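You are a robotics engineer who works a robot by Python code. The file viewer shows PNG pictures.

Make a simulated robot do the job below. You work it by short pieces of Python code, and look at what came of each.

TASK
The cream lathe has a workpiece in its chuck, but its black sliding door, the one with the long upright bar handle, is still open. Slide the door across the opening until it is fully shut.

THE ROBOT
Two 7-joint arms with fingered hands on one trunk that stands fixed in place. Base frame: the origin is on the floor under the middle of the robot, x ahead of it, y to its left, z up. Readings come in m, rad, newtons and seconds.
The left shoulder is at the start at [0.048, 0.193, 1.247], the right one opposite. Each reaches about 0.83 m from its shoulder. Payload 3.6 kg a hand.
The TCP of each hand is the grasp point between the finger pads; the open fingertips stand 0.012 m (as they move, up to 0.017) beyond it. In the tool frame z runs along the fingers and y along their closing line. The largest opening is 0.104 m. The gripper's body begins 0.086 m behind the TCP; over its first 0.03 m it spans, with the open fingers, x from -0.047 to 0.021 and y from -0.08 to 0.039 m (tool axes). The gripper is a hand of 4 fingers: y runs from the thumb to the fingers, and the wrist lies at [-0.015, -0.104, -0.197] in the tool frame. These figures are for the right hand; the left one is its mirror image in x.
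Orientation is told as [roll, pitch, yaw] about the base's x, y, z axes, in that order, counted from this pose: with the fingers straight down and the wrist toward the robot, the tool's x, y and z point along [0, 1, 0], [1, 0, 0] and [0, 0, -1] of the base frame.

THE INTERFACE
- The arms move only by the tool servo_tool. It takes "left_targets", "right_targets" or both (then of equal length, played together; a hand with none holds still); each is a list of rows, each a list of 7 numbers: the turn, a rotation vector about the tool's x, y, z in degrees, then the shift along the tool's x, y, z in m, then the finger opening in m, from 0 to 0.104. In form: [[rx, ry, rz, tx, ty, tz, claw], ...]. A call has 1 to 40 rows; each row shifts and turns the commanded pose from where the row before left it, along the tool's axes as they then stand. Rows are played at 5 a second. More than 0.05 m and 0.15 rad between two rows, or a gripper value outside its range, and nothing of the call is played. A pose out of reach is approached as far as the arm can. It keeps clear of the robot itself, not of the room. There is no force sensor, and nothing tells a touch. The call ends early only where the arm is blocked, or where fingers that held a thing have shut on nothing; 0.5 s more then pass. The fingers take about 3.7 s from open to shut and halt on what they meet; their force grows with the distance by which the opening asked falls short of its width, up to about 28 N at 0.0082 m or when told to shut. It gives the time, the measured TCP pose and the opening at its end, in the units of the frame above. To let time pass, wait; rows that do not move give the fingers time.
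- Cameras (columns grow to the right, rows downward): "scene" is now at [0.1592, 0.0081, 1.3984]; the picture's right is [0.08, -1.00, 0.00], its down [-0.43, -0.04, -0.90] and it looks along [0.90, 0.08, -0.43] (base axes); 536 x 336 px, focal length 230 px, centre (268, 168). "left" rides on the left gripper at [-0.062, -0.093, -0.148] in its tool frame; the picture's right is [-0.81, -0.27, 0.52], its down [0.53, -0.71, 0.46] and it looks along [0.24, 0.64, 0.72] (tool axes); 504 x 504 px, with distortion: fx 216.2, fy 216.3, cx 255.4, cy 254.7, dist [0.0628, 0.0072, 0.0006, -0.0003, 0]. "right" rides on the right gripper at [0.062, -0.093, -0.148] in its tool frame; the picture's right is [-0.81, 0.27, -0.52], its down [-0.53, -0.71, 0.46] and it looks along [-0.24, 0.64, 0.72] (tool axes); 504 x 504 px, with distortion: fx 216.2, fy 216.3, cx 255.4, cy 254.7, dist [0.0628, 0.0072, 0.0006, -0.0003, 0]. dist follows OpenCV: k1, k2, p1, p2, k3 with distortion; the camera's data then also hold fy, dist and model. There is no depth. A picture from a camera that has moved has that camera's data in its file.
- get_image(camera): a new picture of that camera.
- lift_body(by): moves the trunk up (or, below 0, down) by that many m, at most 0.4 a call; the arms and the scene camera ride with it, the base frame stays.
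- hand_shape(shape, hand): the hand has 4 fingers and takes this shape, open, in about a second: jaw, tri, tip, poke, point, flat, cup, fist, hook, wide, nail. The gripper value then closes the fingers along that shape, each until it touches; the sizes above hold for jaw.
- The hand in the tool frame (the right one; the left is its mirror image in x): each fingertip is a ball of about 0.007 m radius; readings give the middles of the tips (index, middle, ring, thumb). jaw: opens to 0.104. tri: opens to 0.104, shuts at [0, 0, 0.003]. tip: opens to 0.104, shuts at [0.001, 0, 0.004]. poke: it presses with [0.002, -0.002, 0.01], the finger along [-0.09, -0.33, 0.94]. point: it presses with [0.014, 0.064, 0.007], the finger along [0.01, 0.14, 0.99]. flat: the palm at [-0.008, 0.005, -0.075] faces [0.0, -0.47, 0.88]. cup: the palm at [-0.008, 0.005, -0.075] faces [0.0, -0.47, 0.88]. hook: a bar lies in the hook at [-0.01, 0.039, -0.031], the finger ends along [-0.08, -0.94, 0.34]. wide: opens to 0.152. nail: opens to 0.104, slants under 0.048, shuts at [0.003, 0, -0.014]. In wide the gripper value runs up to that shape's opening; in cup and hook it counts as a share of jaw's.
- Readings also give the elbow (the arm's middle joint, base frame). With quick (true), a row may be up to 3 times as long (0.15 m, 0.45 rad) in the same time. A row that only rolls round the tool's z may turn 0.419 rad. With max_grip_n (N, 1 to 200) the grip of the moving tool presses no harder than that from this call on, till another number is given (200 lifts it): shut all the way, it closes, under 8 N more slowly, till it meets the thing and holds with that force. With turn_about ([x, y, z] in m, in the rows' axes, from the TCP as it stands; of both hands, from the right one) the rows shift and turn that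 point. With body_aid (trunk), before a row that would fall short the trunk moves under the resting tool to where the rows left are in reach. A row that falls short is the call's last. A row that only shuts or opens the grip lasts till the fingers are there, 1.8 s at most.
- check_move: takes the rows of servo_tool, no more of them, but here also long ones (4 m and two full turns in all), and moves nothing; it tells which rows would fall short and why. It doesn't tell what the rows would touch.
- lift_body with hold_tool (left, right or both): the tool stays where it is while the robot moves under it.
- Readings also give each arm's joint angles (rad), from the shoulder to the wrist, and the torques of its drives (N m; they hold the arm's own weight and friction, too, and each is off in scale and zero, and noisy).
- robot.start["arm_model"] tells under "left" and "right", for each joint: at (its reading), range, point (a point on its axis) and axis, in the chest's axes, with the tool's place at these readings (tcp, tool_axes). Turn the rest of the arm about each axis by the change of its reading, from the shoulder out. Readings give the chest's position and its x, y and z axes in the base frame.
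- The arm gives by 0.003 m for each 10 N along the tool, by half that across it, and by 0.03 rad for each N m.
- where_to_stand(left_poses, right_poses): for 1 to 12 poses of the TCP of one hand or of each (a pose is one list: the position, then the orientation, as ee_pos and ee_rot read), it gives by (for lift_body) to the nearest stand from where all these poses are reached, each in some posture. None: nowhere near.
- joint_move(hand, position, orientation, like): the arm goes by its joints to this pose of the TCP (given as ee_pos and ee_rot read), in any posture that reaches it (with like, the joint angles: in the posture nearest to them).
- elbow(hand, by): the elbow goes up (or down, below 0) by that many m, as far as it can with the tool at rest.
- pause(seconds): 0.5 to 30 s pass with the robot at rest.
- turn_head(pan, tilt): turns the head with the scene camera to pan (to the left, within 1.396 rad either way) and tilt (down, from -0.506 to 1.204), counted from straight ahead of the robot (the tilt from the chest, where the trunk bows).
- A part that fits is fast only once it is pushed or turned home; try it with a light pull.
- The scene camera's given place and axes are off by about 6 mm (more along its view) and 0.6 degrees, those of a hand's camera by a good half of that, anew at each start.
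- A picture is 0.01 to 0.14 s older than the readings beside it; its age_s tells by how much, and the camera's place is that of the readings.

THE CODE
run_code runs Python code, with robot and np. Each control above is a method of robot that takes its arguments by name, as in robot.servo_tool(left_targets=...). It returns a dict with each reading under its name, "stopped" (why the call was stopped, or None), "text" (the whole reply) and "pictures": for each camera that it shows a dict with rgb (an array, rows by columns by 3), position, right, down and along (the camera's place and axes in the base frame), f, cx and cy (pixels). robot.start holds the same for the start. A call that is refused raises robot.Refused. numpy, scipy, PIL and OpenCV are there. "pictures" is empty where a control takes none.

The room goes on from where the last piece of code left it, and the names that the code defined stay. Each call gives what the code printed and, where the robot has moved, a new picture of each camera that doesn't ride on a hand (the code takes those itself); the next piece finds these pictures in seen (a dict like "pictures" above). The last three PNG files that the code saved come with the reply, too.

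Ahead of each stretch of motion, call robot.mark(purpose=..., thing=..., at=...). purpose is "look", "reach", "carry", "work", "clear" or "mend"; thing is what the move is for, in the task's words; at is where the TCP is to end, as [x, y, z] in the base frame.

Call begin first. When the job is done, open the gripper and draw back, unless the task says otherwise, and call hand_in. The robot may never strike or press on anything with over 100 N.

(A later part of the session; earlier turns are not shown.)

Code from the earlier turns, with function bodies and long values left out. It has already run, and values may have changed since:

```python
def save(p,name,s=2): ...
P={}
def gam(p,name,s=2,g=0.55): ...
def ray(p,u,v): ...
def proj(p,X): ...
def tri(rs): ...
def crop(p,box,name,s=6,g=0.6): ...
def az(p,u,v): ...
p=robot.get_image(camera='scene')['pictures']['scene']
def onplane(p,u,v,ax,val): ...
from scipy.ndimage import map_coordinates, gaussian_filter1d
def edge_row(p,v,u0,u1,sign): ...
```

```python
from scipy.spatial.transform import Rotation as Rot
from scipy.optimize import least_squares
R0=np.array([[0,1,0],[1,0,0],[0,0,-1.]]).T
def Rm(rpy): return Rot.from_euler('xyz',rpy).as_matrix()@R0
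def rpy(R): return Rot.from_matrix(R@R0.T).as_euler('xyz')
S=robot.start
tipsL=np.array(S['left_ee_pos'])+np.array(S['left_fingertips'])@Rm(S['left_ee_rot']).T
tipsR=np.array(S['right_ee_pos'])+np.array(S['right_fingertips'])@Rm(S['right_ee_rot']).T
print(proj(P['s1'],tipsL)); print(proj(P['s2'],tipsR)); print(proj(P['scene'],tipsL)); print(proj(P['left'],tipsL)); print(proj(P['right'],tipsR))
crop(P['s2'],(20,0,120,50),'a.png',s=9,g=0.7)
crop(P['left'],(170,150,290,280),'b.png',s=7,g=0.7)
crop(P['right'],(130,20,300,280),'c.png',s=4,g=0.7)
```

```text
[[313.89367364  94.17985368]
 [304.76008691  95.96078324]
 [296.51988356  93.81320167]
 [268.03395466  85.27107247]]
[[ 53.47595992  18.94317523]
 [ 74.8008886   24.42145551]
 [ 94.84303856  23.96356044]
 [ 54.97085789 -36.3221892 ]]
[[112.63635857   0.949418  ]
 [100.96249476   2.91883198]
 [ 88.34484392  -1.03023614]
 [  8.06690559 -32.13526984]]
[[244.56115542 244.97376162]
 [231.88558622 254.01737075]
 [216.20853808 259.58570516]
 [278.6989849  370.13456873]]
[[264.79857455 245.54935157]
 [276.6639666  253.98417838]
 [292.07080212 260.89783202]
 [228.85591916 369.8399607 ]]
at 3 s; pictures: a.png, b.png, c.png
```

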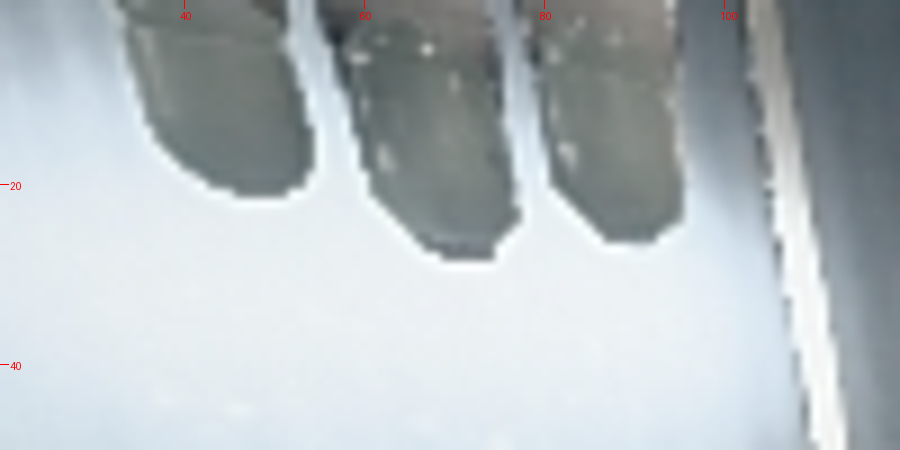

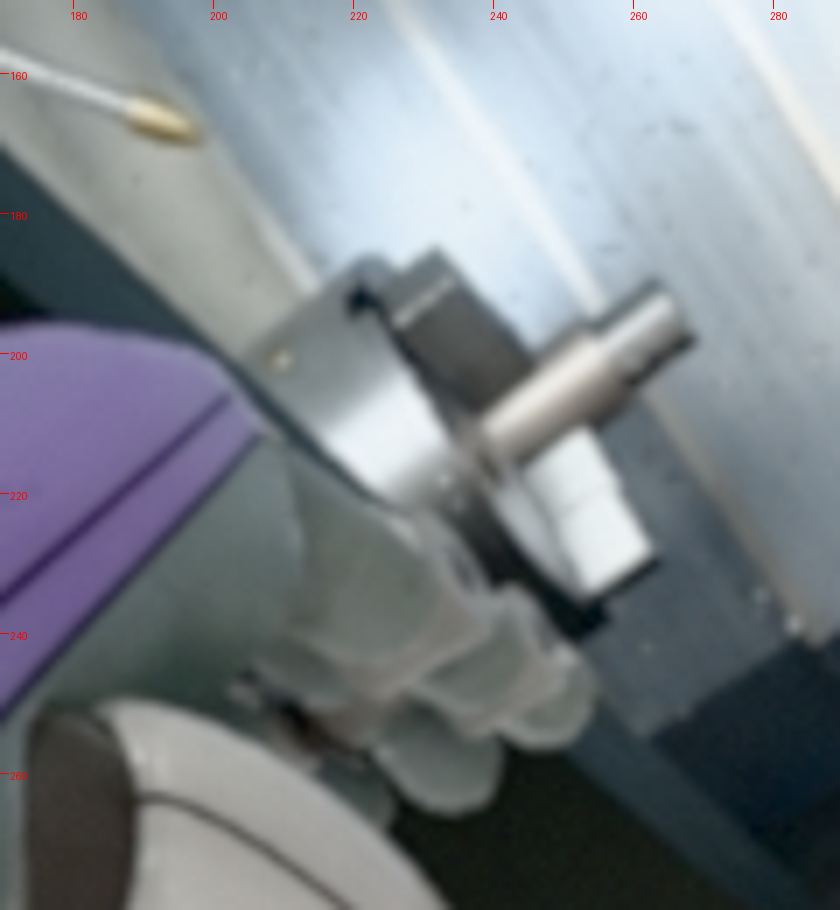

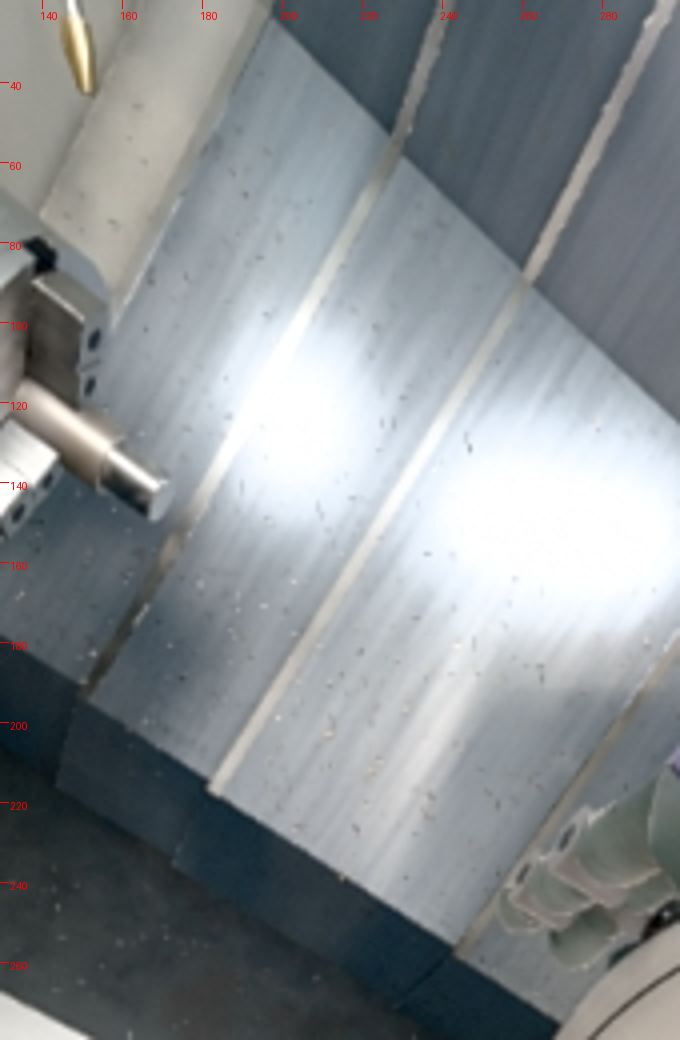

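```python
grp={'scene':0,'s1':0,'s2':0,'left':1,'right':2}
def corr(p,c):
    q=dict(p); A=np.stack([p['right'],p['down'],p['along']],1)
    B=A@Rot.from_rotvec(c[:3]).as_matrix()
    q['right'],q['down'],q['along']=B.T; q['position']=p['position']+A@c[3:]
    return q
pts={'wp':[('scene',228,128),('s1',377,195),('left',266,194),('right',169.5,144.5)],
 'noz':[('scene',194.5,76.5),('s1',349.5,141),('left',198,169),('right',152,43)],
 'k1':[('scene',239,78),('s1',391.5,143.5),('left',204.5,117),('right',228.5,56)],
 'k2':[('scene',270.5,78),('s1',432.5,145),('left',236,87.5),('right',261.5,90)],
 'k3':[('scene',342,77.5),('s2',126.5,134.5),('left',317,11.5),('right',322.5,146.5)],
 'e2':[('scene',264,203),('s1',409,293),('left',319.5,223),('right',183,217.5)],
 'e3':[('scene',345.5,208.5),('s2',164,268),('left',400,173.5),('right',244,258.5)],
 'db':[('left',362.5,353.5),('right',63,308)],
 'sc1':[('left',454,324.5),('right',141.5,350)],
 'sc2':[('left',339.5,371),('right',21,301.5)],
 'gr':[('scene',119.3,335),('left',306.5,377)],
 'b1':[('scene',58.5,209),('s1',233,242)],'b2':[('scene',94,185.5),('s1',257,228.5)]}
lines={'bar':[('scene',19.7,130),('scene',53.7,200),('scene',69,231.5),('s1',230.75,200),('s1',232.2,236),('s1',223.7,10),('s1',227.2,100),('left',150,365),('left',200,368.7)],
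 'wall':[('scene',edge_row(P['scene'],v,int(72+(v-238)*0.47)-8,int(72+(v-238)*0.47)+9,-1),v) for v in (245,290,330)]+[('s1',edge_row(P['s1'],v,222,242,-1),v) for v in (275,300,330)]+[('left',306.5,377),('left',297,375.5)],
 'dfront':[('scene',115,20),('scene',192.5,325),('s1',310,200),('s1',307.5,300),('left',0,42),('left',362.5,353.5),('right',0,150),('right',63,308)],
 'dback':[('scene',edge_row(P['scene'],20,120,145,1),20),('scene',edge_row(P['scene'],245,170,190,1),245),('s1',edge_row(P['s1'],100,310,330,1),100),('s1',edge_row(P['s1'],305,305,325,1),305),('left',0,13),('left',170,170.5),('left',317,307),('right',0,52),('right',53,229)],
 'jback':[('s2',edge_row(P['s2'],v,228,252,1),v) for v in (40,100,200,320)]+[('scene',edge_row(P['scene'],330,410,426,1),330),('scene',edge_row(P['scene'],150,488,508,1),150),('right',342,329.5),('right',192,370)],
 'jfront':[('s2',243,10),('s2',253,330),('scene',535,97),('scene',426,335),('right',350,344.7),('right',262,361),('right',192,375)],
 'rcorner':[('s2',308,10),('s2',301,330),('right',380,385.5),('right',240,389.5)]}
pn=list(pts); ln=list(lines)
x0=np.concatenate([np.zeros(18)]+[tri([ray(P[c],u,v) for c,u,v in pts[k]])[0] for k in pn]+[[.448,.387],[.5,.46],[.528,.259],[.557,.251],[.534,-.33],[.5,-.32],[.49,-.47]])
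known=[('s1',tipsL[0],312.8,91),('s1',tipsL[1],303.5,92.5),('s1',tipsL[2],294.5,90.5),('s1',tipsL[3],265,82),('s2',tipsR[0],47.5,14.5),('s2',tipsR[1],70,21.5),('s2',tipsR[2],89,20)]
def res(x,w=1/3.):
    C={k:corr(P[k],x[6*g:6*g+6]) for k,g in grp.items()}
    r=list(x[:3]/0.007)+list(x[3:6]/[0.004,0.004,0.007])
    for g in (1,2): r+=list(x[6*g:6*g+3]/0.004)+list(x[6*g+3:6*g+6]/0.0025)
    for i,k in enumerate(pn):
        for c,u,v in pts[k]: r+=list((proj(C[c],x[18+3*i:21+3*i])[0]-[u,v])/0.7)
    o=18+3*len(pn)
    for i,k in enumerate(ln):
        L=x[o+2*i:o+2*i+2]
        for c,u,v in lines[k]:
            O,d=ray(C[c],u,v); n=np.array([-(L[1]-O[1]),L[0]-O[0],0]); n/=np.linalg.norm(n)
            r.append(n@d*230/0.5)
    for c,X,u,v in known: r+=list((proj(C[c],X)[0]-[u,v])*w)
    return np.array(r)
for w in (0,1/3.):
    s=least_squares(res,x0,kwargs=dict(w=w),loss='soft_l1'); x=s.x
    sd=np.sqrt(np.diag(np.linalg.inv(s.jac.T@s.jac)))
    print('w',w,s.cost,np.round(x[:18],4).reshape(3,6))
    for i,k in enumerate(pn): print(k,np.round(x[18+3*i:21+3*i],3),np.round(sd[18+3*i:21+3*i],3))
    o=18+3*len(pn)
    for i,k in enumerate(ln): print(k,np.round(x[o+2*i:o+2*i+2],4),np.round(sd[o+2*i:o+2*i+2],3))
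CAL=x[:18].reshape(3,6)
```

```text
w 0 25.324770965429156 [[ 0.0015 -0.0114  0.007   0.0026  0.0013  0.0033]
 [ 0.0029  0.0025 -0.003  -0.0002  0.0005  0.0011]
 [ 0.0015  0.0008  0.0004  0.0004  0.0006 -0.0042]]
wp [0.928 0.218 1.182] [0.01  0.004 0.006]
noz [1.004 0.342 1.345] [0.012 0.005 0.005]
k1 [1.439 0.276 1.309] [0.024 0.006 0.006]
k2 [1.423 0.107 1.31 ] [0.023 0.004 0.006]
k3 [ 1.422 -0.248  1.306] [0.021 0.007 0.006]
e2 [1.006 0.105 0.823] [0.013 0.003 0.012]
e3 [ 1.    -0.245  0.819] [0.012 0.005 0.011]
db [0.52  0.251 0.612] [0.006 0.006 0.029]
sc1 [ 0.502 -0.062  0.569] [0.006 0.005 0.028]
sc2 [0.501 0.368 0.575] [0.006 0.009 0.03 ]
gr [0.509 0.471 0.691] [0.005 0.006 0.012]
b1 [0.456 0.398 1.167] [0.01  0.012 0.009]
b2 [0.533 0.395 1.169] [0.014 0.013 0.01 ]
bar [0.4514 0.3932] [0.004 0.005]
wall [0.5084 0.4702] [0.008 0.009]
dfront [0.5171 0.2491] [0.005 0.003]
dback [0.5562 0.2525] [0.005 0.003]
jback [ 0.5241 -0.3141] [0.006 0.005]
jfront [ 0.4917 -0.3084] [0.006 0.005]
rcorner [ 0.4914 -0.4688] [0.006 0.009]
w 0.3333333333333333 26.790188850128924 [[ 0.001  -0.0098  0.0077  0.0039  0.0034  0.0049]
 [ 0.0034  0.0026 -0.0024  0.0007 -0.0005  0.0024]
 [ 0.0006  0.0018  0.0015  0.0014  0.0008 -0.0025]]
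wp [0.935 0.217 1.178] [0.008 0.003 0.004]
noz [1.011 0.342 1.342] [0.01  0.004 0.003]
k1 [1.452 0.275 1.304] [0.02  0.005 0.005]
k2 [1.435 0.104 1.306] [0.019 0.004 0.004]
k3 [ 1.433 -0.253  1.303] [0.018 0.006 0.004]
e2 [1.012 0.103 0.816] [0.011 0.003 0.009]
e3 [ 1.006 -0.249  0.812] [0.011 0.004 0.009]
db [0.523 0.25  0.605] [0.006 0.006 0.03 ]
sc1 [ 0.504 -0.065  0.562] [0.006 0.005 0.028]
sc2 [0.504 0.369 0.567] [0.006 0.009 0.03 ]
gr [0.512 0.471 0.685] [0.005 0.006 0.011]
b1 [0.459 0.399 1.163] [0.01  0.013 0.008]
b2 [0.537 0.396 1.165] [0.014 0.013 0.009]
bar [0.4521 0.3907] [0.004 0.005]
wall [0.5094 0.4681] [0.008 0.009]
dfront [0.52   0.2487] [0.004 0.003]
dback [0.5593 0.252 ] [0.004 0.003]
jback [ 0.5264 -0.3182] [0.006 0.004]
jfront [ 0.4938 -0.3124] [0.005 0.004]
rcorner [ 0.4933 -0.474 ] [0.006 0.008]
at 3 s; pictures: none, as the robot has not moved
```

```python
from scipy.spatial.transform import Slerp
AM=S['arm_model']
def fk(side,q,st=None):
    st=st or S
    m=AM[side]; R=np.eye(3); t=np.zeros(3); pts=[];axs=[]
    for i in range(7):
        p=np.array(m['point'][i]); a=np.array(m['axis'][i]); a=a/np.linalg.norm(a)
        pts.append(R@p+t); axs.append(R@a)
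        Ri=Rot.from_rotvec(a*(q[i]-m['at'][i])).as_matrix()
        t=R@(p-Ri@p)+t; R=R@Ri
    C=np.array(st['chest axes']).T; c=np.array(st['chest position'])
    return C@(R@np.array(m['tcp'])+t)+c, C@R@np.array(m['tool_axes']).T, np.array(pts)@C.T+c, np.array(axs)@C.T
def ik(side,q,p,R,it=60):
    q=np.array(q,float); rg=np.array(AM[side]['range'])
    for k in range(it):
        P_,R_,pt,ax=fk(side,q)
        e=np.r_[p-P_,0.3*Rot.from_matrix(R@R_.T).as_rotvec()]
        if np.linalg.norm(e)<1e-4: break
        J=np.r_[np.cross(ax,P_-pt).T,0.3*ax.T]
        q=np.clip(q+J.T@np.linalg.solve(J@J.T+1e-4*np.eye(6),e),rg[:,0],rg[:,1])
    return q,np.linalg.norm(e)
print(fk('left',S['left_joint angles'])[:3])
def Rg(yaw,pitch=0):
    B=np.array([[0,0,-1],[0,1,0],[1,0,0.]]).T
    return Rot.from_euler('z',yaw,degrees=True).as_matrix()@Rot.from_euler('y',pitch,degrees=True).as_matrix()@B
def rows(p0,R0_,poses):
    out=[];p=np.array(p0,float);R=R0_
    for p1,R1,g in poses:
        out.append([float(v) for v in np.r_[np.degrees(Rot.from_matrix(R.T@R1).as_rotvec()),R.T@(np.array(p1)-p),g]])
        p=np.array(p1,float);R=R1
    return out
BAR=np.array([0.451,0.390,1.28]); INH=np.array([0,0.002,-0.012])
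def tcp_for(bar,R): return np.array(bar)-R@INH
pL=np.array(S['left_ee_pos']);RL=Rm(S['left_ee_rot']);pR=np.array(S['right_ee_pos']);RR=Rm(S['right_ee_rot'])
for y0,y1 in [(-20,-20),(-25,-25),(-20,-45)]:
    poses=[(tcp_for(BAR+[-0.07,0,0],Rg(y0)),Rg(y0),0.075),(tcp_for(BAR,Rg(y0)),Rg(y0),0.075)]
    for s_ in np.linspace(0,1,7)[1:]:
        R=Rg(y0+(y1-y0)*s_); poses.append((tcp_for(BAR+[0,-0.62*s_,0],R),R,0.075))
    print(y0,y1,robot.check_move(left_targets=rows(pL,RL,poses))['text'])
    q=S['left_joint angles'];pp,RRp=pL,RL
    for p1,R1,g in poses:
        sl=Slerp([0,1],Rot.from_matrix([RRp,R1]))
        for t in np.linspace(0,1,11)[1:]: q,e=ik('left',q,pp+(p1-pp)*t,sl(t).as_matrix())
        pp,RRp=p1,R1
        f=fk('left',q); print(np.round(q,2),round(e,4),'elbow',np.round(f[2][3],2),'wrist',np.round(f[2][5],2))
for tg in ([0.32,-0.20,1.50],[0.32,-0.28,1.48],[0.31,-0.10,1.50]):
    print(tg,robot.check_move(right_targets=rows(pR,RR,[(tg,RR,0.104)]))['text'])
```

```text
(array([0.44384733, 0.2428873 , 1.46916975]), array([[-1.25835667e-03,  9.99982730e-01, -6.51869999e-04],
       [ 9.99999404e-01,  1.24759372e-03, -1.48427025e-03],
       [-1.48283377e-03, -6.52617239e-04, -9.99982817e-01]]), array([[0.04782492, 0.124096  , 1.248076  ],
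       [0.04783852, 0.192096  , 1.248076  ],
       [0.09559944, 0.25476949, 1.29861516],
       [0.21463648, 0.37990232, 1.43540947],
       [0.26293799, 0.35753158, 1.51617561],
       [0.33955348, 0.25798733, 1.66637732],
       [0.37262695, 0.25799074, 1.62242953]]))
-20 -20 left hand would fall short: row 1, 2, 3, 4, 5, 6, 7, 8 (row 1: joint 4 at its end (1 is at the shoulder); short by 0.052 m and 0.419 rad; no clear posture reaches the last pose from here; it does with the tool turned by [0.0, 0.0, -0.262] rad about the base axes; with body_aid the robot looks for a place from which the rows are in reach)
left fingertips at the last pose, as now bent (base frame): [[0.484, -0.183, 1.285], [0.486, -0.182, 1.268], [0.482, -0.18, 1.251], [0.444, -0.292, 1.279]]
[ 2.49  2.19 -1.84  2.51  0.36 -0.89  2.65] 0.085 elbow [-0.08  0.46  1.16] wrist [0.18 0.39 1.26]
[ 2.56  1.88 -2.03  2.48  0.19 -0.96  2.84] 0.0 elbow [-0.   0.5  1.2] wrist [0.24 0.35 1.27]
[ 2.52  1.52 -2.09  2.51  0.1  -1.44  3.  ] 0.0869 elbow [0.09 0.5  1.26] wrist [0.27 0.28 1.27]
[ 1.6   0.95 -1.15  2.51 -0.05 -1.98  2.88] 0.0769 elbow [0.24 0.43 1.2 ] wrist [0.29 0.15 1.26]
[ 1.18  0.2  -0.88  2.51 -0.71 -2.01  2.17] 0.0001 elbow [0.29 0.23 1.05] wrist [0.24 0.04 1.27]
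[ 1.21 -0.1  -1.04  2.23 -0.92 -2.01  2.18] 0.0001 elbow [0.29 0.14 1.06] wrist [ 0.24 -0.06  1.27]
[ 1.26 -0.35 -1.14  1.87 -0.98 -1.99  2.32] 0.0 elbow [0.28 0.06 1.08] wrist [ 0.24 -0.16  1.27]
[ 1.52 -0.4  -1.27  1.43 -0.7  -2.01  2.65] 0.0869 elbow [0.31 0.04 1.15] wrist [ 0.3  -0.23  1.24]
-25 -25 left hand would fall short: row 1, 2, 3, 4, 5, 6, 7, 8 (row 1: joint 4 at its end (1 is at the shoulder); short by 0.037 m and 0.279 rad; no clear posture reaches the last pose from here; it does with the tool turned by [0.0, 0.0, -0.262] rad about the base axes; with body_aid the robot looks for a place from which the rows are in reach)
left fingertips at the last pose, as now bent (base frame): [[0.489, -0.186, 1.285], [0.49, -0.186, 1.268], [0.487, -0.183, 1.251], [0.438, -0.292, 1.279]]
[ 2.51  2.22 -1.84  2.51  0.5  -0.75  2.52] 0.0541 elbow [-0.09  0.46  1.15] wrist [0.17 0.4  1.26]
[ 2.63  1.94 -2.06  2.44  0.29 -0.81  2.72] 0.0 elbow [-0.01  0.49  1.18] wrist [0.24 0.37 1.27]
[ 2.86  1.63 -2.41  2.51  0.11 -1.26  3.  ] 0.0762 elbow [0.07 0.5  1.24] wrist [0.27 0.3  1.27]
[ 1.57  1.06 -1.11  2.51  0.01 -1.82  2.92] 0.0932 elbow [0.22 0.45 1.2 ] wrist [0.29 0.18 1.26]
[ 1.24  0.32 -0.9   2.51 -0.52 -2.01  2.3 ] 0.0172 elbow [0.29 0.27 1.07] wrist [0.25 0.06 1.26]
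[ 1.25 -0.02 -1.05  2.29 -0.78 -2.01  2.24] 0.0001 elbow [0.3  0.16 1.07] wrist [ 0.24 -0.04  1.27]
[ 1.3  -0.29 -1.16  1.94 -0.86 -1.99  2.35] 0.0 elbow [0.29 0.08 1.09] wrist [ 0.24 -0.14  1.27]
[ 1.56 -0.4  -1.3   1.51 -0.59 -2.01  2.69] 0.053 elbow [0.31 0.04 1.16] wrist [ 0.28 -0.23  1.25]
-20 -45 left hand would fall short: row 1, 2, 3, 4, 5, 6, 7, 8 (row 1: joint 4 at its end (1 is at the shoulder); short by 0.052 m and 0.419 rad; another posture of the arm reaches the last pose; with body_aid the robot looks for a place from which the rows are in reach)
left fingertips at the last pose, as now bent (base frame): [[0.501, -0.201, 1.285], [0.503, -0.201, 1.268], [0.501, -0.198, 1.251], [0.418, -0.283, 1.279]]
[ 2.49  2.19 -1.84  2.51  0.36 -0.89  2.65] 0.085 elbow [-0.08  0.46  1.16] wrist [0.18 0.39 1.26]
[ 2.56  1.88 -2.03  2.48  0.19 -0.96  2.84] 0.0 elbow [-0.   0.5  1.2] wrist [0.24 0.35 1.27]
[ 2.88  1.61 -2.42  2.51  0.1  -1.29  3.  ] 0.0782 elbow [0.07 0.5  1.24] wrist [0.27 0.29 1.27]
[ 1.53  1.13 -1.07  2.51  0.04 -1.7   2.93] 0.1011 elbow [0.2  0.46 1.2 ] wrist [0.29 0.2  1.26]
[ 1.63  0.66 -1.22  2.51 -0.09 -1.98  2.83] 0.0441 elbow [0.3  0.36 1.18] wrist [0.26 0.09 1.26]
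[ 1.49  0.24 -1.17  2.41 -0.34 -2.01  2.59] 0.0001 elbow [0.33 0.24 1.13] wrist [0.24 0.   1.27]
[ 1.54 -0.03 -1.26  2.14 -0.38 -1.95  2.64] 0.0 elbow [0.34 0.16 1.14] wrist [ 0.24 -0.09  1.27]
[ 1.57 -0.27 -1.3   1.81 -0.38 -1.82  2.71] 0.0 elbow [0.33 0.08 1.15] wrist [ 0.24 -0.17  1.27]
[0.32, -0.2, 1.5] right hand would fall short: row 1 (row 1: joint 1, 6 at its end (1 is at the shoulder); short by 0.056 m and 0.0 rad; another posture of the arm reaches the last pose; with body_aid the robot looks for a place from which the rows are in reach)
right fingertips at the last pose, as now bent (base frame): [[0.378, -0.194, 1.497], [0.379, -0.211, 1.496], [0.379, -0.228, 1.5], [0.261, -0.2, 1.498]]
[0.32, -0.28, 1.48] right hand would fall short: row 1 (row 1: joint 1, 6 at its end (1 is at the shoulder); short by 0.08 m and 0.0 rad; another posture of the arm reaches the last pose; with body_aid the robot looks for a place from which the rows are in reach)
right fingertips at the last pose, as now bent (base frame): [[0.378, -0.274, 1.477], [0.379, -0.291, 1.476], [0.379, -0.308, 1.48], [0.261, -0.28, 1.478]]
[0.31, -0.1, 1.5] right hand would fall short: row 1 (row 1: joint 1, 6 at its end (1 is at the shoulder); short by 0.029 m and 0.0 rad; the last pose is in reach with the trunk moved by 0.05 m; with body_aid the robot looks for a place from which the rows are in reach)
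right fingertips at the last pose, as now bent (base frame): [[0.368, -0.094, 1.497], [0.369, -0.111, 1.496], [0.369, -0.128, 1.5], [0.251, -0.1, 1.498]]
at 3 s; pictures: scene
```

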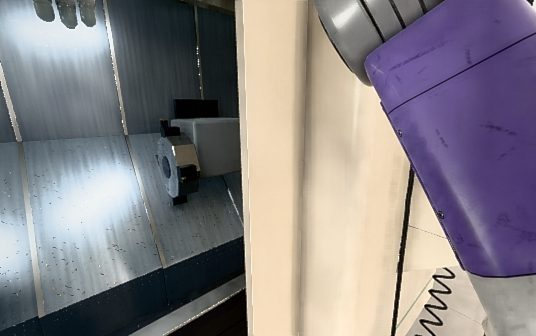

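```python
import time,re
def yaw_at(s,y0,y1,s1): 
    t=min(1,s/s1); return y0+(y1-y0)*t
def plan(z,pitch,y0,y1,s1,back=0.05):
    B=np.array([BAR[0],BAR[1],z])
    R=Rg(y0,pitch)
    poses=[(tcp_for(B+[-back,0,0],R),R,0.075),(tcp_for(B,R),R,0.075)]
    for s_ in np.linspace(0,1,11)[1:]:
        R=Rg(yaw_at(s_,y0,y1,s1),pitch); poses.append((tcp_for(B+[0,-0.62*s_,0],R),R,0.025))
    return poses
t0=time.time()
for z in (1.36,1.42,1.48,1.53):
  for pitch in (0,-15):
    for y0,y1,s1 in [(-22,-22,1),(-20,-45,0.5),(-20,-65,0.5)]:
        r=robot.check_move(left_targets=rows(pL,RL,plan(z,pitch,y0,y1,s1)))
        print(z,pitch,y0,y1,s1,r['text'].split('\n')[0][:170])
print(time.time()-t0, r.keys())
```

```text
1.36 0 -22 -22 1 left hand would fall short: row 3, 4, 5, 6, 7, 8, 9, 10, 11, 12 (row 3: joint 4 at its end (1 is at the shoulder); short by 0.006 m and 0.0 rad; no clear posture reaches 
1.36 0 -20 -45 0.5 left hand would fall short: row 1, 4, 5, 6, 7, 8, 9, 10, 11, 12 (row 1: joint 4 at its end (1 is at the shoulder); short by 0.005 m and 0.052 rad; another posture of the 
1.36 0 -20 -65 0.5 left hand would fall short: row 1, 4, 5, 6, 7 (row 1: joint 4 at its end (1 is at the shoulder); short by 0.005 m and 0.052 rad; another posture of the arm reaches the la
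1.36 -15 -22 -22 1 left hand would fall short: row 1, 3, 4, 5, 6, 7, 8, 9, 10, 11, 12 (row 1: joint 4 at its end (1 is at the shoulder); short by 0.013 m and 0.175 rad; no clear posture rea
1.36 -15 -20 -45 0.5 left hand would fall short: row 1, 3, 4, 5, 6, 7, 8, 9, 10, 11, 12 (row 1: joint 4 at its end (1 is at the shoulder); short by 0.019 m and 0.244 rad; another posture of t
1.36 -15 -20 -65 0.5 left hand would fall short: row 1, 3, 4, 5, 6, 7, 8, 9, 10, 11, 12 (row 1: joint 4 at its end (1 is at the shoulder); short by 0.019 m and 0.244 rad; another posture of t
1.42 0 -22 -22 1 left hand would fall short: row 7, 8, 9, 10, 11, 12 (row 7: joint 6, 7 at its end (1 is at the shoulder); short by 0.053 m and 0.0 rad; no clear posture reaches the last 
1.42 0 -20 -45 0.5 every row is in reach
1.42 0 -20 -65 0.5 every row is in reach
1.42 -15 -22 -22 1 left hand would fall short: row 3, 4, 5, 6, 7, 8, 9, 10, 11, 12 (row 3: joint 1, 7 at its end (1 is at the shoulder); short by 0.014 m and 0.0 rad; no clear posture reach
1.42 -15 -20 -45 0.5 left hand would fall short: row 3, 4, 5, 6, 7, 8, 9, 10, 11, 12 (row 3: joint 1, 7 at its end (1 is at the shoulder); short by 0.004 m and 0.0 rad; another posture of the
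1.42 -15 -20 -65 0.5 left hand would fall short: row 4, 5, 6, 7, 8, 9, 10, 11, 12 (row 4: joint 1, 7 at its end (1 is at the shoulder); short by 0.041 m and 0.087 rad; another posture of the 
1.48 0 -22 -22 1 left hand would fall short: row 8, 9, 10, 11, 12 (row 8: joint 6, 7 at its end (1 is at the shoulder); short by 0.063 m and 0.0 rad; no clear posture reaches the last pos
1.48 0 -20 -45 0.5 left hand would fall short: row 12 (row 12: the arm would meet the other arm; short by 0.041 m and 0.0 rad; the last pose is in reach with the trunk moved by 0.05 m; with
1.48 0 -20 -65 0.5 every row is in reach
1.48 -15 -22 -22 1 left hand would fall short: row 7, 8, 9, 10, 11, 12 (row 7: joint 6, 7 at its end (1 is at the shoulder); short by 0.032 m and 0.017 rad; no clear posture reaches the las
1.48 -15 -20 -45 0.5 every row is in reach
1.48 -15 -20 -65 0.5 every row is in reach
1.53 0 -22 -22 1 left hand would fall short: row 9, 10, 11, 12 (row 9: joint 6, 7 at its end (1 is at the shoulder); short by 0.011 m and 0.0 rad; no clear posture reaches the last pose f
1.53 0 -20 -45 0.5 left hand would fall short: row 11, 12 (row 11: the arm would meet the other arm; short by 0.041 m and 0.0 rad; the last pose is in reach with the trunk moved by 0.05 m; 
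1.53 0 -20 -65 0.5 left hand would fall short: row 12 (row 12: the arm would meet the other arm; short by 0.046 m and 0.0 rad; the last pose is in reach with the trunk moved by 0.05 m; with
1.53 -15 -22 -22 1 left hand would fall short: row 10, 11, 12 (row 10: the arm would meet the other arm; short by 0.004 m and 0.0 rad; no clear posture reaches the last pose from here; it d
1.53 -15 -20 -45 0.5 left hand would fall short: row 12 (row 12: the arm would meet the other arm; short by 0.053 m and 0.0 rad; the last pose is in reach with the trunk moved by 0.05 m; with
1.53 -15 -20 -65 0.5 every row is in reach
7.336536169052124 dict_keys(['stopped', 'text', 'every row is in reach', 'left fingertips at the last pose, as now bent (base frame)', 'pictures'])
at 3 s; pictures: scene
```

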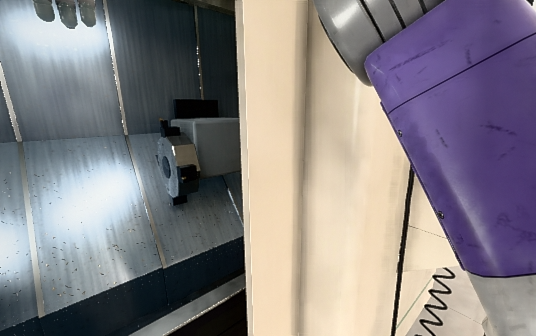

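```python
print([np.round(az(P['right'],*q),1) for q in [(213,457),(280,478),(335,503)]])
for tg in ([0.37,-0.34,1.52],[0.35,-0.33,1.55],[0.38,-0.34,1.50],[0.36,-0.33,1.40]):
  for ro in ([0,0,0],[0,-0.25,0],[0,-0.25,-0.3],[0,-0.25,0.3],[0,-0.5,0]):
    print(tg,ro,robot.check_move(right_targets=rows(pR,RR,[(tg,Rm(ro),0.104)]))['text'].split('\n')[0][:130])
def plan(z,pitch,y0,y1,s1,back=0.06,L=0.66):
    B=np.array([BAR[0],BAR[1],z])
    R=Rg(y0,pitch)
    poses=[(tcp_for(B+[-back,0,0],R),R,0.075),(tcp_for(B,R),R,0.075)]
    for s_ in np.linspace(0,1,16)[1:]:
        R=Rg(yaw_at(s_,y0,y1,s1),pitch); poses.append((tcp_for(B+[0,-L*s_,0],R),R,0.025))
    return poses
INH=np.array([0,0.001,-0.008])
for z in (1.43,1.45,1.47):
    for y0,y1,s1 in [(-20,-45,0.5),(-20,-50,0.7),(-20,-55,0.7),(-20,-55,1)]:
        r=robot.check_move(left_targets=rows(pL,RL,plan(z,0,y0,y1,s1)))
        print(z,y0,y1,s1,r['text'].split('\n')[0][:170])
```

```text
[array([-93.9, -65.2]), array([-91.2, -52.7]), array([-90.9, -43.6])]
[0.37, -0.34, 1.52] [0, 0, 0] right hand would fall short: row 1 (row 1: joint 1, 6 at its end (1 is at the shoulder); short by 0.101 m and 0.0 rad; another pos
[0.37, -0.34, 1.52] [0, -0.25, 0] every row is in reach
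[0.37, -0.34, 1.52] [0, -0.25, -0.3] right hand would fall short: row 1 (row 1: joint 1, 6 at its end (1 is at the shoulder); short by 0.09 m and 0.14 rad; another pos
[0.37, -0.34, 1.52] [0, -0.25, 0.3] every row is in reach
[0.37, -0.34, 1.52] [0, -0.5, 0] every row is in reach
[0.35, -0.33, 1.55] [0, 0, 0] right hand would fall short: row 1 (row 1: joint 1, 6 at its end (1 is at the shoulder); short by 0.152 m and 0.0 rad; another pos
[0.35, -0.33, 1.55] [0, -0.25, 0] right hand would fall short: row 1 (row 1: joint 1, 6 at its end (1 is at the shoulder); short by 0.056 m and 0.035 rad; another p
[0.35, -0.33, 1.55] [0, -0.25, -0.3] right hand would fall short: row 1 (row 1: joint 1, 6 at its end (1 is at the shoulder); short by 0.152 m and 0.209 rad; another p
[0.35, -0.33, 1.55] [0, -0.25, 0.3] every row is in reach
[0.35, -0.33, 1.55] [0, -0.5, 0] every row is in reach
[0.38, -0.34, 1.5] [0, 0, 0] right hand would fall short: row 1 (row 1: joint 1, 6 at its end (1 is at the shoulder); short by 0.034 m and 0.0 rad; another pos
[0.38, -0.34, 1.5] [0, -0.25, 0] every row is in reach
[0.38, -0.34, 1.5] [0, -0.25, -0.3] every row is in reach
[0.38, -0.34, 1.5] [0, -0.25, 0.3] every row is in reach
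[0.38, -0.34, 1.5] [0, -0.5, 0] every row is in reach
[0.36, -0.33, 1.4] [0, 0, 0] every row is in reach
[0.36, -0.33, 1.4] [0, -0.25, 0] every row is in reach
[0.36, -0.33, 1.4] [0, -0.25, -0.3] every row is in reach
[0.36, -0.33, 1.4] [0, -0.25, 0.3] every row is in reach
[0.36, -0.33, 1.4] [0, -0.5, 0] every row is in reach
1.43 -20 -45 0.5 left hand would fall short: row 17 (row 17: the arm would meet the other arm; short by 0.038 m and 0.0 rad; the last pose is in reach with the trunk moved by 0.05 m; with
1.43 -20 -50 0.7 left hand would fall short: row 17 (row 17: the arm would meet the other arm; short by 0.021 m and 0.0 rad; the last pose is in reach with the trunk moved by 0.05 m; with
1.43 -20 -55 0.7 every row is in reach
1.43 -20 -55 1 left hand would fall short: row 17 (row 17: the arm would meet the other arm; short by 0.004 m and 0.0 rad; the last pose is in reach with the trunk moved by 0.05 m; with
1.45 -20 -45 0.5 left hand would fall short: row 17 (row 17: the arm would meet the other arm; short by 0.045 m and 0.0 rad; the last pose is in reach with the trunk moved by 0.05 m; with
1.45 -20 -50 0.7 left hand would fall short: row 17 (row 17: the arm would meet the other arm; short by 0.028 m and 0.0 rad; the last pose is in reach with the trunk moved by 0.05 m; with
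1.45 -20 -55 0.7 left hand would fall short: row 17 (row 17: the arm would meet the other arm; short by 0.01 m and 0.0 rad; the last pose is in reach with the trunk moved by 0.05 m; with 
1.45 -20 -55 1 left hand would fall short: row 17 (row 17: the arm would meet the other arm; short by 0.013 m and 0.017 rad; the last pose is in reach with the trunk moved by 0.05 m; wi
1.47 -20 -45 0.5 left hand would fall short: row 16, 17 (row 16: the arm would meet the other arm; short by 0.013 m and 0.0 rad; the last pose is in reach with the trunk moved by 0.05 m; 
1.47 -20 -50 0.7 left hand would fall short: row 17 (row 17: the arm would meet the other arm; short by 0.042 m and 0.0 rad; the last pose is in reach with the trunk moved by 0.05 m; with
1.47 -20 -55 0.7 left hand would fall short: row 17 (row 17: the arm would meet the other arm; short by 0.025 m and 0.0 rad; the last pose is in reach with the trunk moved by 0.05 m; with
1.47 -20 -55 1 left hand would fall short: row 17 (row 17: the arm would meet the other arm; short by 0.031 m and 0.035 rad; the last pose is in reach with the trunk moved by 0.05 m; wi
at 3 s; pictures: scene
```

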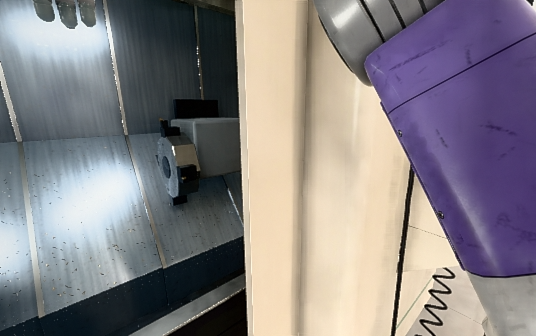

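```python
def hand_pts(g,side='left'):
    h=g/2+0.007; sp=[]
    for xx in (-0.012,0.012,0.036):
        sp+=[(xx,h,0.004,0.008),(xx,h*0.8+0.017,-0.013,0.01),(xx,h*0.5+0.034,-0.036,0.011),(xx,0.03,-0.072,0.014),(xx,0.005,-0.10,0.028)]
    sp+=[(0,-h,0.003,0.008),(0,-h*0.7-0.015,-0.022,0.012),(0,-0.04,-0.06,0.016),(0,-0.035,-0.09,0.02),(0.015,-0.06,-0.14,0.045),(0.015,-0.104,-0.197,0.05),(-0.062,-0.093,-0.148,0.025)]
    sp=np.array(sp)
    if side=='right': sp[:,0]*=-1
    return sp
def dbox(X,x0,y0,sgn):
    dx=x0-X[:,0]; dy=sgn*(y0-X[:,1])
    return np.where((dx<0)&(dy<0),np.maximum(dx,dy),np.hypot(np.maximum(dx,0),np.maximum(dy,0)))
def clear(p,R,g,side='left',bar=None):
    bar=BAR if bar is None else bar
    sp=hand_pts(g,side); X=p+sp[:,:3]@R.T; r=sp[:,3]
    return dict(bar=round((np.linalg.norm(X[:,:2]-bar[:2],axis=1)-0.012-r).min(),3),door=round((0.522-X[:,0]-r).min(),3),lw=round((dbox(X,0.33,0.47,1)-r).min(),3),jamb=round((dbox(X,0.492,-0.312,-1)-r).min(),3),rw=round((dbox(X,0.335,-0.472,-1)-r).min(),3))
BAR=np.array([0.451,0.390,1.445])
Rgr=Rg(-20); pg=tcp_for(BAR,Rgr); ppre=pg+[-0.055,0.003,0]
B=[pL,np.array([0.385,0.255,1.465]),np.array([0.355,0.385,1.447]),ppre]
def bez(B,t): return (1-t)**3*B[0]+3*(1-t)**2*t*B[1]+3*(1-t)*t*t*B[2]+t**3*B[3]
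def ease(n,a=3,b=3):
    v=np.ones(n)
    for i in range(a): v[i]=(i+1)/(a+1)
    for i in range(b): v[-1-i]=min(v[-1-i],(i+1)/(b+1))
    return np.cumsum(v)/v.sum()
sl=Slerp([0,1],Rot.from_matrix([RL,Rgr])); pRt=np.array([0.37,-0.35,1.51]); RRt=Rm([0,-0.25,0]); sr=Slerp([0,1],Rot.from_matrix([RR,RRt]))
T=np.clip(ease(17,2,2),0,1)
posL=[(bez(B,t),sl(t).as_matrix(),0.104+(0.068-0.104)*min(1,(i+1)/9)) for i,t in enumerate(T)]
posR=[(pR+(pRt-pR)*t,sr(t).as_matrix(),0.104) for t in T]
rl,rr=rows(pL,RL,posL),rows(pR,RR,posR)
print(np.max(np.linalg.norm(np.radians(np.array(rl)[:,:3]),axis=1)))
ql,qr=S['left_joint angles'],S['right_joint angles']
for a,b in zip(posL,posR):
    ql,e=ik('left',ql,a[0],a[1]); qr,e2=ik('right',qr,b[0],b[1])
    c=clear(*b,side='right')
    print(np.round(a[0],3),{k:float(v) for k,v in list(clear(*a).items())[:3]},np.round(ql,2),np.round(fk('left',ql)[2][3],2),'|',c['jamb'],c['rw'],np.round(fk('right',qr)[2][3],2))
for t in np.linspace(0,1,6): print(clear(ppre+(pg-ppre)*t,Rgr,0.068))
print(robot.check_move(left_targets=rl,right_targets=rr)['text'])
more=[(pg,Rgr,0.068)]
for s_ in np.linspace(0,1,16)[1:]:
    R=Rg(yaw_at(s_,-20,-50,0.7)); more.append((tcp_for(BAR+[0,-0.66*s_,0],R),R,0.025))
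print(robot.check_move(left_targets=rows(pL,RL,posL+more),right_targets=rows(pR,RR,posR+[posR[-1]]*len(more)))['text'])
```

```text
0.12697395410368942
[0.44  0.245 1.468] {'bar': 0.066, 'door': 0.009, 'lw': 0.156} [ 2.73  0.77 -1.3   1.34  1.6  -1.95  0.63] [0.21 0.39 1.43] | 0.183 0.329 [ 0.23 -0.27  1.49]
[0.432 0.248 1.468] {'bar': 0.06, 'door': 0.019, 'lw': 0.147} [ 2.73  0.82 -1.28  1.42  1.61 -1.92  0.72] [0.2  0.4  1.42] | 0.173 0.317 [ 0.23 -0.28  1.49]
[0.422 0.254 1.467] {'bar': 0.053, 'door': 0.032, 'lw': 0.135} [ 2.73  0.91 -1.25  1.53  1.62 -1.88  0.85] [0.19 0.42 1.41] | 0.157 0.298 [ 0.22 -0.3   1.48]
[0.412 0.263 1.465] {'bar': 0.049, 'door': 0.045, 'lw': 0.119} [ 2.72  1.   -1.23  1.63  1.62 -1.84  0.96] [0.17 0.44 1.39] | 0.139 0.28 [ 0.22 -0.32  1.48]
[0.404 0.274 1.463] {'bar': 0.034, 'door': 0.057, 'lw': 0.103} [ 2.72  1.09 -1.2   1.72  1.62 -1.79  1.07] [0.16 0.46 1.38] | 0.122 0.261 [ 0.21 -0.33  1.47]
[0.396 0.286 1.461] {'bar': 0.023, 'door': 0.068, 'lw': 0.086} [ 2.71  1.18 -1.18  1.8   1.61 -1.74  1.16] [0.14 0.47 1.36] | 0.105 0.243 [ 0.21 -0.35  1.47]
[0.39  0.299 1.459] {'bar': 0.02, 'door': 0.079, 'lw': 0.07} [ 2.7   1.27 -1.16  1.88  1.59 -1.68  1.25] [0.12 0.48 1.34] | 0.088 0.224 [ 0.2  -0.36  1.46]
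[0.385 0.312 1.457] {'bar': 0.022, 'door': 0.088, 'lw': 0.055} [ 2.69  1.36 -1.15  1.95  1.57 -1.62  1.34] [0.11 0.49 1.32] | 0.072 0.206 [ 0.2  -0.37  1.46]
[0.382 0.326 1.455] {'bar': 0.025, 'door': 0.095, 'lw': 0.042} [ 2.67  1.44 -1.15  2.01  1.54 -1.56  1.43] [0.09 0.5  1.3 ] | 0.058 0.187 [ 0.19 -0.38  1.45]
[0.38  0.339 1.453] {'bar': 0.023, 'door': 0.1, 'lw': 0.033} [ 2.66  1.52 -1.15  2.07  1.5  -1.49  1.52] [0.07 0.5  1.28] | 0.047 0.169 [ 0.19 -0.39  1.44]
[0.379 0.352 1.451] {'bar': 0.023, 'door': 0.102, 'lw': 0.027} [ 2.64  1.6  -1.16  2.13  1.45 -1.42  1.63] [0.05 0.5  1.27] | 0.04 0.15 [ 0.18 -0.4   1.44]
[0.38  0.364 1.449] {'bar': 0.021, 'door': 0.104, 'lw': 0.02} [ 2.63  1.66 -1.17  2.18  1.39 -1.35  1.75] [0.04 0.51 1.26] | 0.04 0.132 [ 0.17 -0.41  1.43]
[0.383 0.374 1.448] {'bar': 0.023, 'door': 0.104, 'lw': 0.013} [ 2.61  1.71 -1.2   2.23  1.31 -1.29  1.88] [0.03 0.5  1.25] | 0.043 0.113 [ 0.17 -0.42  1.42]
[0.388 0.381 1.447] {'bar': 0.026, 'door': 0.102, 'lw': 0.007} [ 2.6   1.74 -1.23  2.28  1.2  -1.25  2.04] [0.02 0.5  1.24] | 0.046 0.095 [ 0.16 -0.43  1.42]
[0.395 0.387 1.446] {'bar': 0.028, 'door': 0.099, 'lw': 0.005} [ 2.58  1.76 -1.26  2.33  1.08 -1.23  2.23] [0.02 0.5  1.24] | 0.05 0.076 [ 0.16 -0.44  1.41]
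[0.4   0.389 1.445] {'bar': 0.028, 'door': 0.095, 'lw': 0.005} [ 2.56  1.75 -1.29  2.36  0.99 -1.23  2.36] [0.02 0.5  1.24] | 0.052 0.064 [ 0.15 -0.44  1.41]
[0.403 0.389 1.445] {'bar': 0.027, 'door': 0.093, 'lw': 0.006} [ 2.56  1.75 -1.3   2.37  0.94 -1.24  2.43] [0.02 0.5  1.24] | 0.053 0.058 [ 0.15 -0.44  1.41]
{'bar': np.float64(0.027), 'door': np.float64(0.093), 'lw': np.float64(0.006), 'jamb': np.float64(0.661), 'rw': np.float64(0.795)}
{'bar': np.float64(0.021), 'door': np.float64(0.082), 'lw': np.float64(0.007), 'jamb': np.float64(0.659), 'rw': np.float64(0.792)}
{'bar': np.float64(0.016), 'door': np.float64(0.071), 'lw': np.float64(0.007), 'jamb': np.float64(0.657), 'rw': np.float64(0.79)}
{'bar': np.float64(0.015), 'door': np.float64(0.06), 'lw': np.float64(0.008), 'jamb': np.float64(0.655), 'rw': np.float64(0.788)}
{'bar': np.float64(0.017), 'door': np.float64(0.049), 'lw': np.float64(0.009), 'jamb': np.float64(0.654), 'rw': np.float64(0.786)}
{'bar': np.float64(0.022), 'door': np.float64(0.038), 'lw': np.float64(0.009), 'jamb': np.float64(0.652), 'rw': np.float64(0.784)}
every row is in reach
left fingertips at the last pose, as now bent (base frame): [[0.426, 0.442, 1.451], [0.427, 0.443, 1.434], [0.423, 0.445, 1.417], [0.385, 0.333, 1.445]]
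right fingertips at the last pose, as now bent (base frame): [[0.427, -0.344, 1.521], [0.428, -0.361, 1.521], [0.427, -0.378, 1.524], [0.313, -0.35, 1.493]]
every row is in reach
left fingertips at the last pose, as now bent (base frame): [[0.502, -0.242, 1.451], [0.504, -0.242, 1.434], [0.502, -0.238, 1.417], [0.412, -0.316, 1.445]]
right fingertips at the last pose, as now bent (base frame): [[0.427, -0.344, 1.521], [0.428, -0.361, 1.521], [0.427, -0.378, 1.524], [0.313, -0.35, 1.493]]
at 3 s; pictures: scene
```

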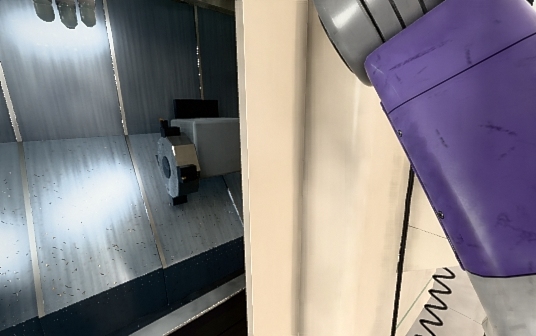

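```python
Y0=-16
Rgr=Rg(Y0); pg=tcp_for(BAR,Rgr); ppre=np.array([0.405,0.378,1.445])
B=[pL,np.array([0.385,0.252,1.465]),np.array([0.355,0.365,1.447]),ppre]
sl=Slerp([0,1],Rot.from_matrix([RL,Rgr]))
posL=[(bez(B,t),sl(t).as_matrix(),0.104+(0.064-0.104)*min(1,(i+1)/10)) for i,t in enumerate(T)]
rl=rows(pL,RL,posL)
print({k:min(clear(*a)[k] for a in posL) for k in ('bar','door','lw')})
robot.mark(purpose="look", thing="door handle and door opening", at=pL.tolist())
robot.turn_head(pan=0.2, tilt=0.3)
more=[(pg,Rgr,0.064)]
for s_ in np.linspace(0,1,16)[1:]:
    R=Rg(yaw_at(s_,Y0,-50,0.7)); more.append((tcp_for(BAR+[0,-0.66*s_,0],R),R,0.025))
c=robot.check_move(left_targets=rows(pL,RL,posL+more),right_targets=rows(pR,RR,posR+[posR[-1]]*len(more)))
print(c['text'])
if c['text'].startswith('every row'):
    robot.mark(purpose="reach", thing="bar handle of the sliding door", at=pg.tolist())
    r=robot.servo_tool(left_targets=rl,right_targets=rr)
    print(r['text'])
    for cam in ('scene','left','right'):
        P[cam+'2']=robot.get_image(camera=cam)['pictures'][cam]; gam(P[cam+'2'],cam+'2.png',g=0.7)
```

```text
{'bar': np.float64(0.02), 'door': np.float64(0.009), 'lw': np.float64(0.019)}
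every row is in reach
left fingertips at the last pose, as now bent (base frame): [[0.502, -0.242, 1.451], [0.504, -0.242, 1.434], [0.502, -0.239, 1.417], [0.412, -0.317, 1.445]]
right fingertips at the last pose, as now bent (base frame): [[0.427, -0.344, 1.521], [0.428, -0.361, 1.521], [0.427, -0.378, 1.524], [0.313, -0.35, 1.493]]
t: 8.7
left_ee_pos: [0.4046, 0.377, 1.4457]
left_ee_rot: [-1.575, -0.001, 1.293]
left_grip_width: 0.0643
left_shape: jaw
left_fingertips: [[-0.0054, 0.0394, 0.0042], [0.0109, 0.0392, 0.004], [0.0267, 0.0391, 0.0001], [0.0, -0.0403, 0.0024]]
left_joint angles: [2.477, 1.676, -1.229, 2.419, 0.853, -1.368, 2.539]
left_joint torques: [3.24, -7.06, 2.6, -3.09, -0.91, 0.59, 0.0]
left_elbow: [0.0414, 0.5038, 1.2525]
right_ee_pos: [0.369, -0.3499, 1.509]
right_ee_rot: [0.003, -0.251, -0.003]
right_grip_width: 0.1037
right_shape: jaw
right_fingertips: [[0.0054, 0.0581, 0.0033], [-0.0108, 0.0589, 0.0046], [-0.0283, 0.0591, 0.0005], [0.0004, -0.0591, 0.0019]]
right_joint angles: [2.838, 1.007, -1.161, 1.422, 1.517, -1.998, 0.408]
right_joint torques: [6.78, -7.97, 2.43, -0.79, -0.33, 0.69, 0.16]
right_elbow: [0.1525, -0.441, 1.4044]
left joints allow a turn about the tool's z of: [1.745, -0.698]
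right joints allow a turn about the tool's z of: [0.175, -1.047]
trunk travel left (down, up): [-0.473, 0.063]
chest position: [0.029, -0.0005, 1.2547]
chest axes: [[0.9399, 0.0, -0.3414], [0.0, 1.0, 0.0], [0.3414, 0.0, 0.9399]]
head pan, tilt: [0.201, 0.302]
at 9 s; pictures: scene, scene2.png, left2.png, right2.png
```

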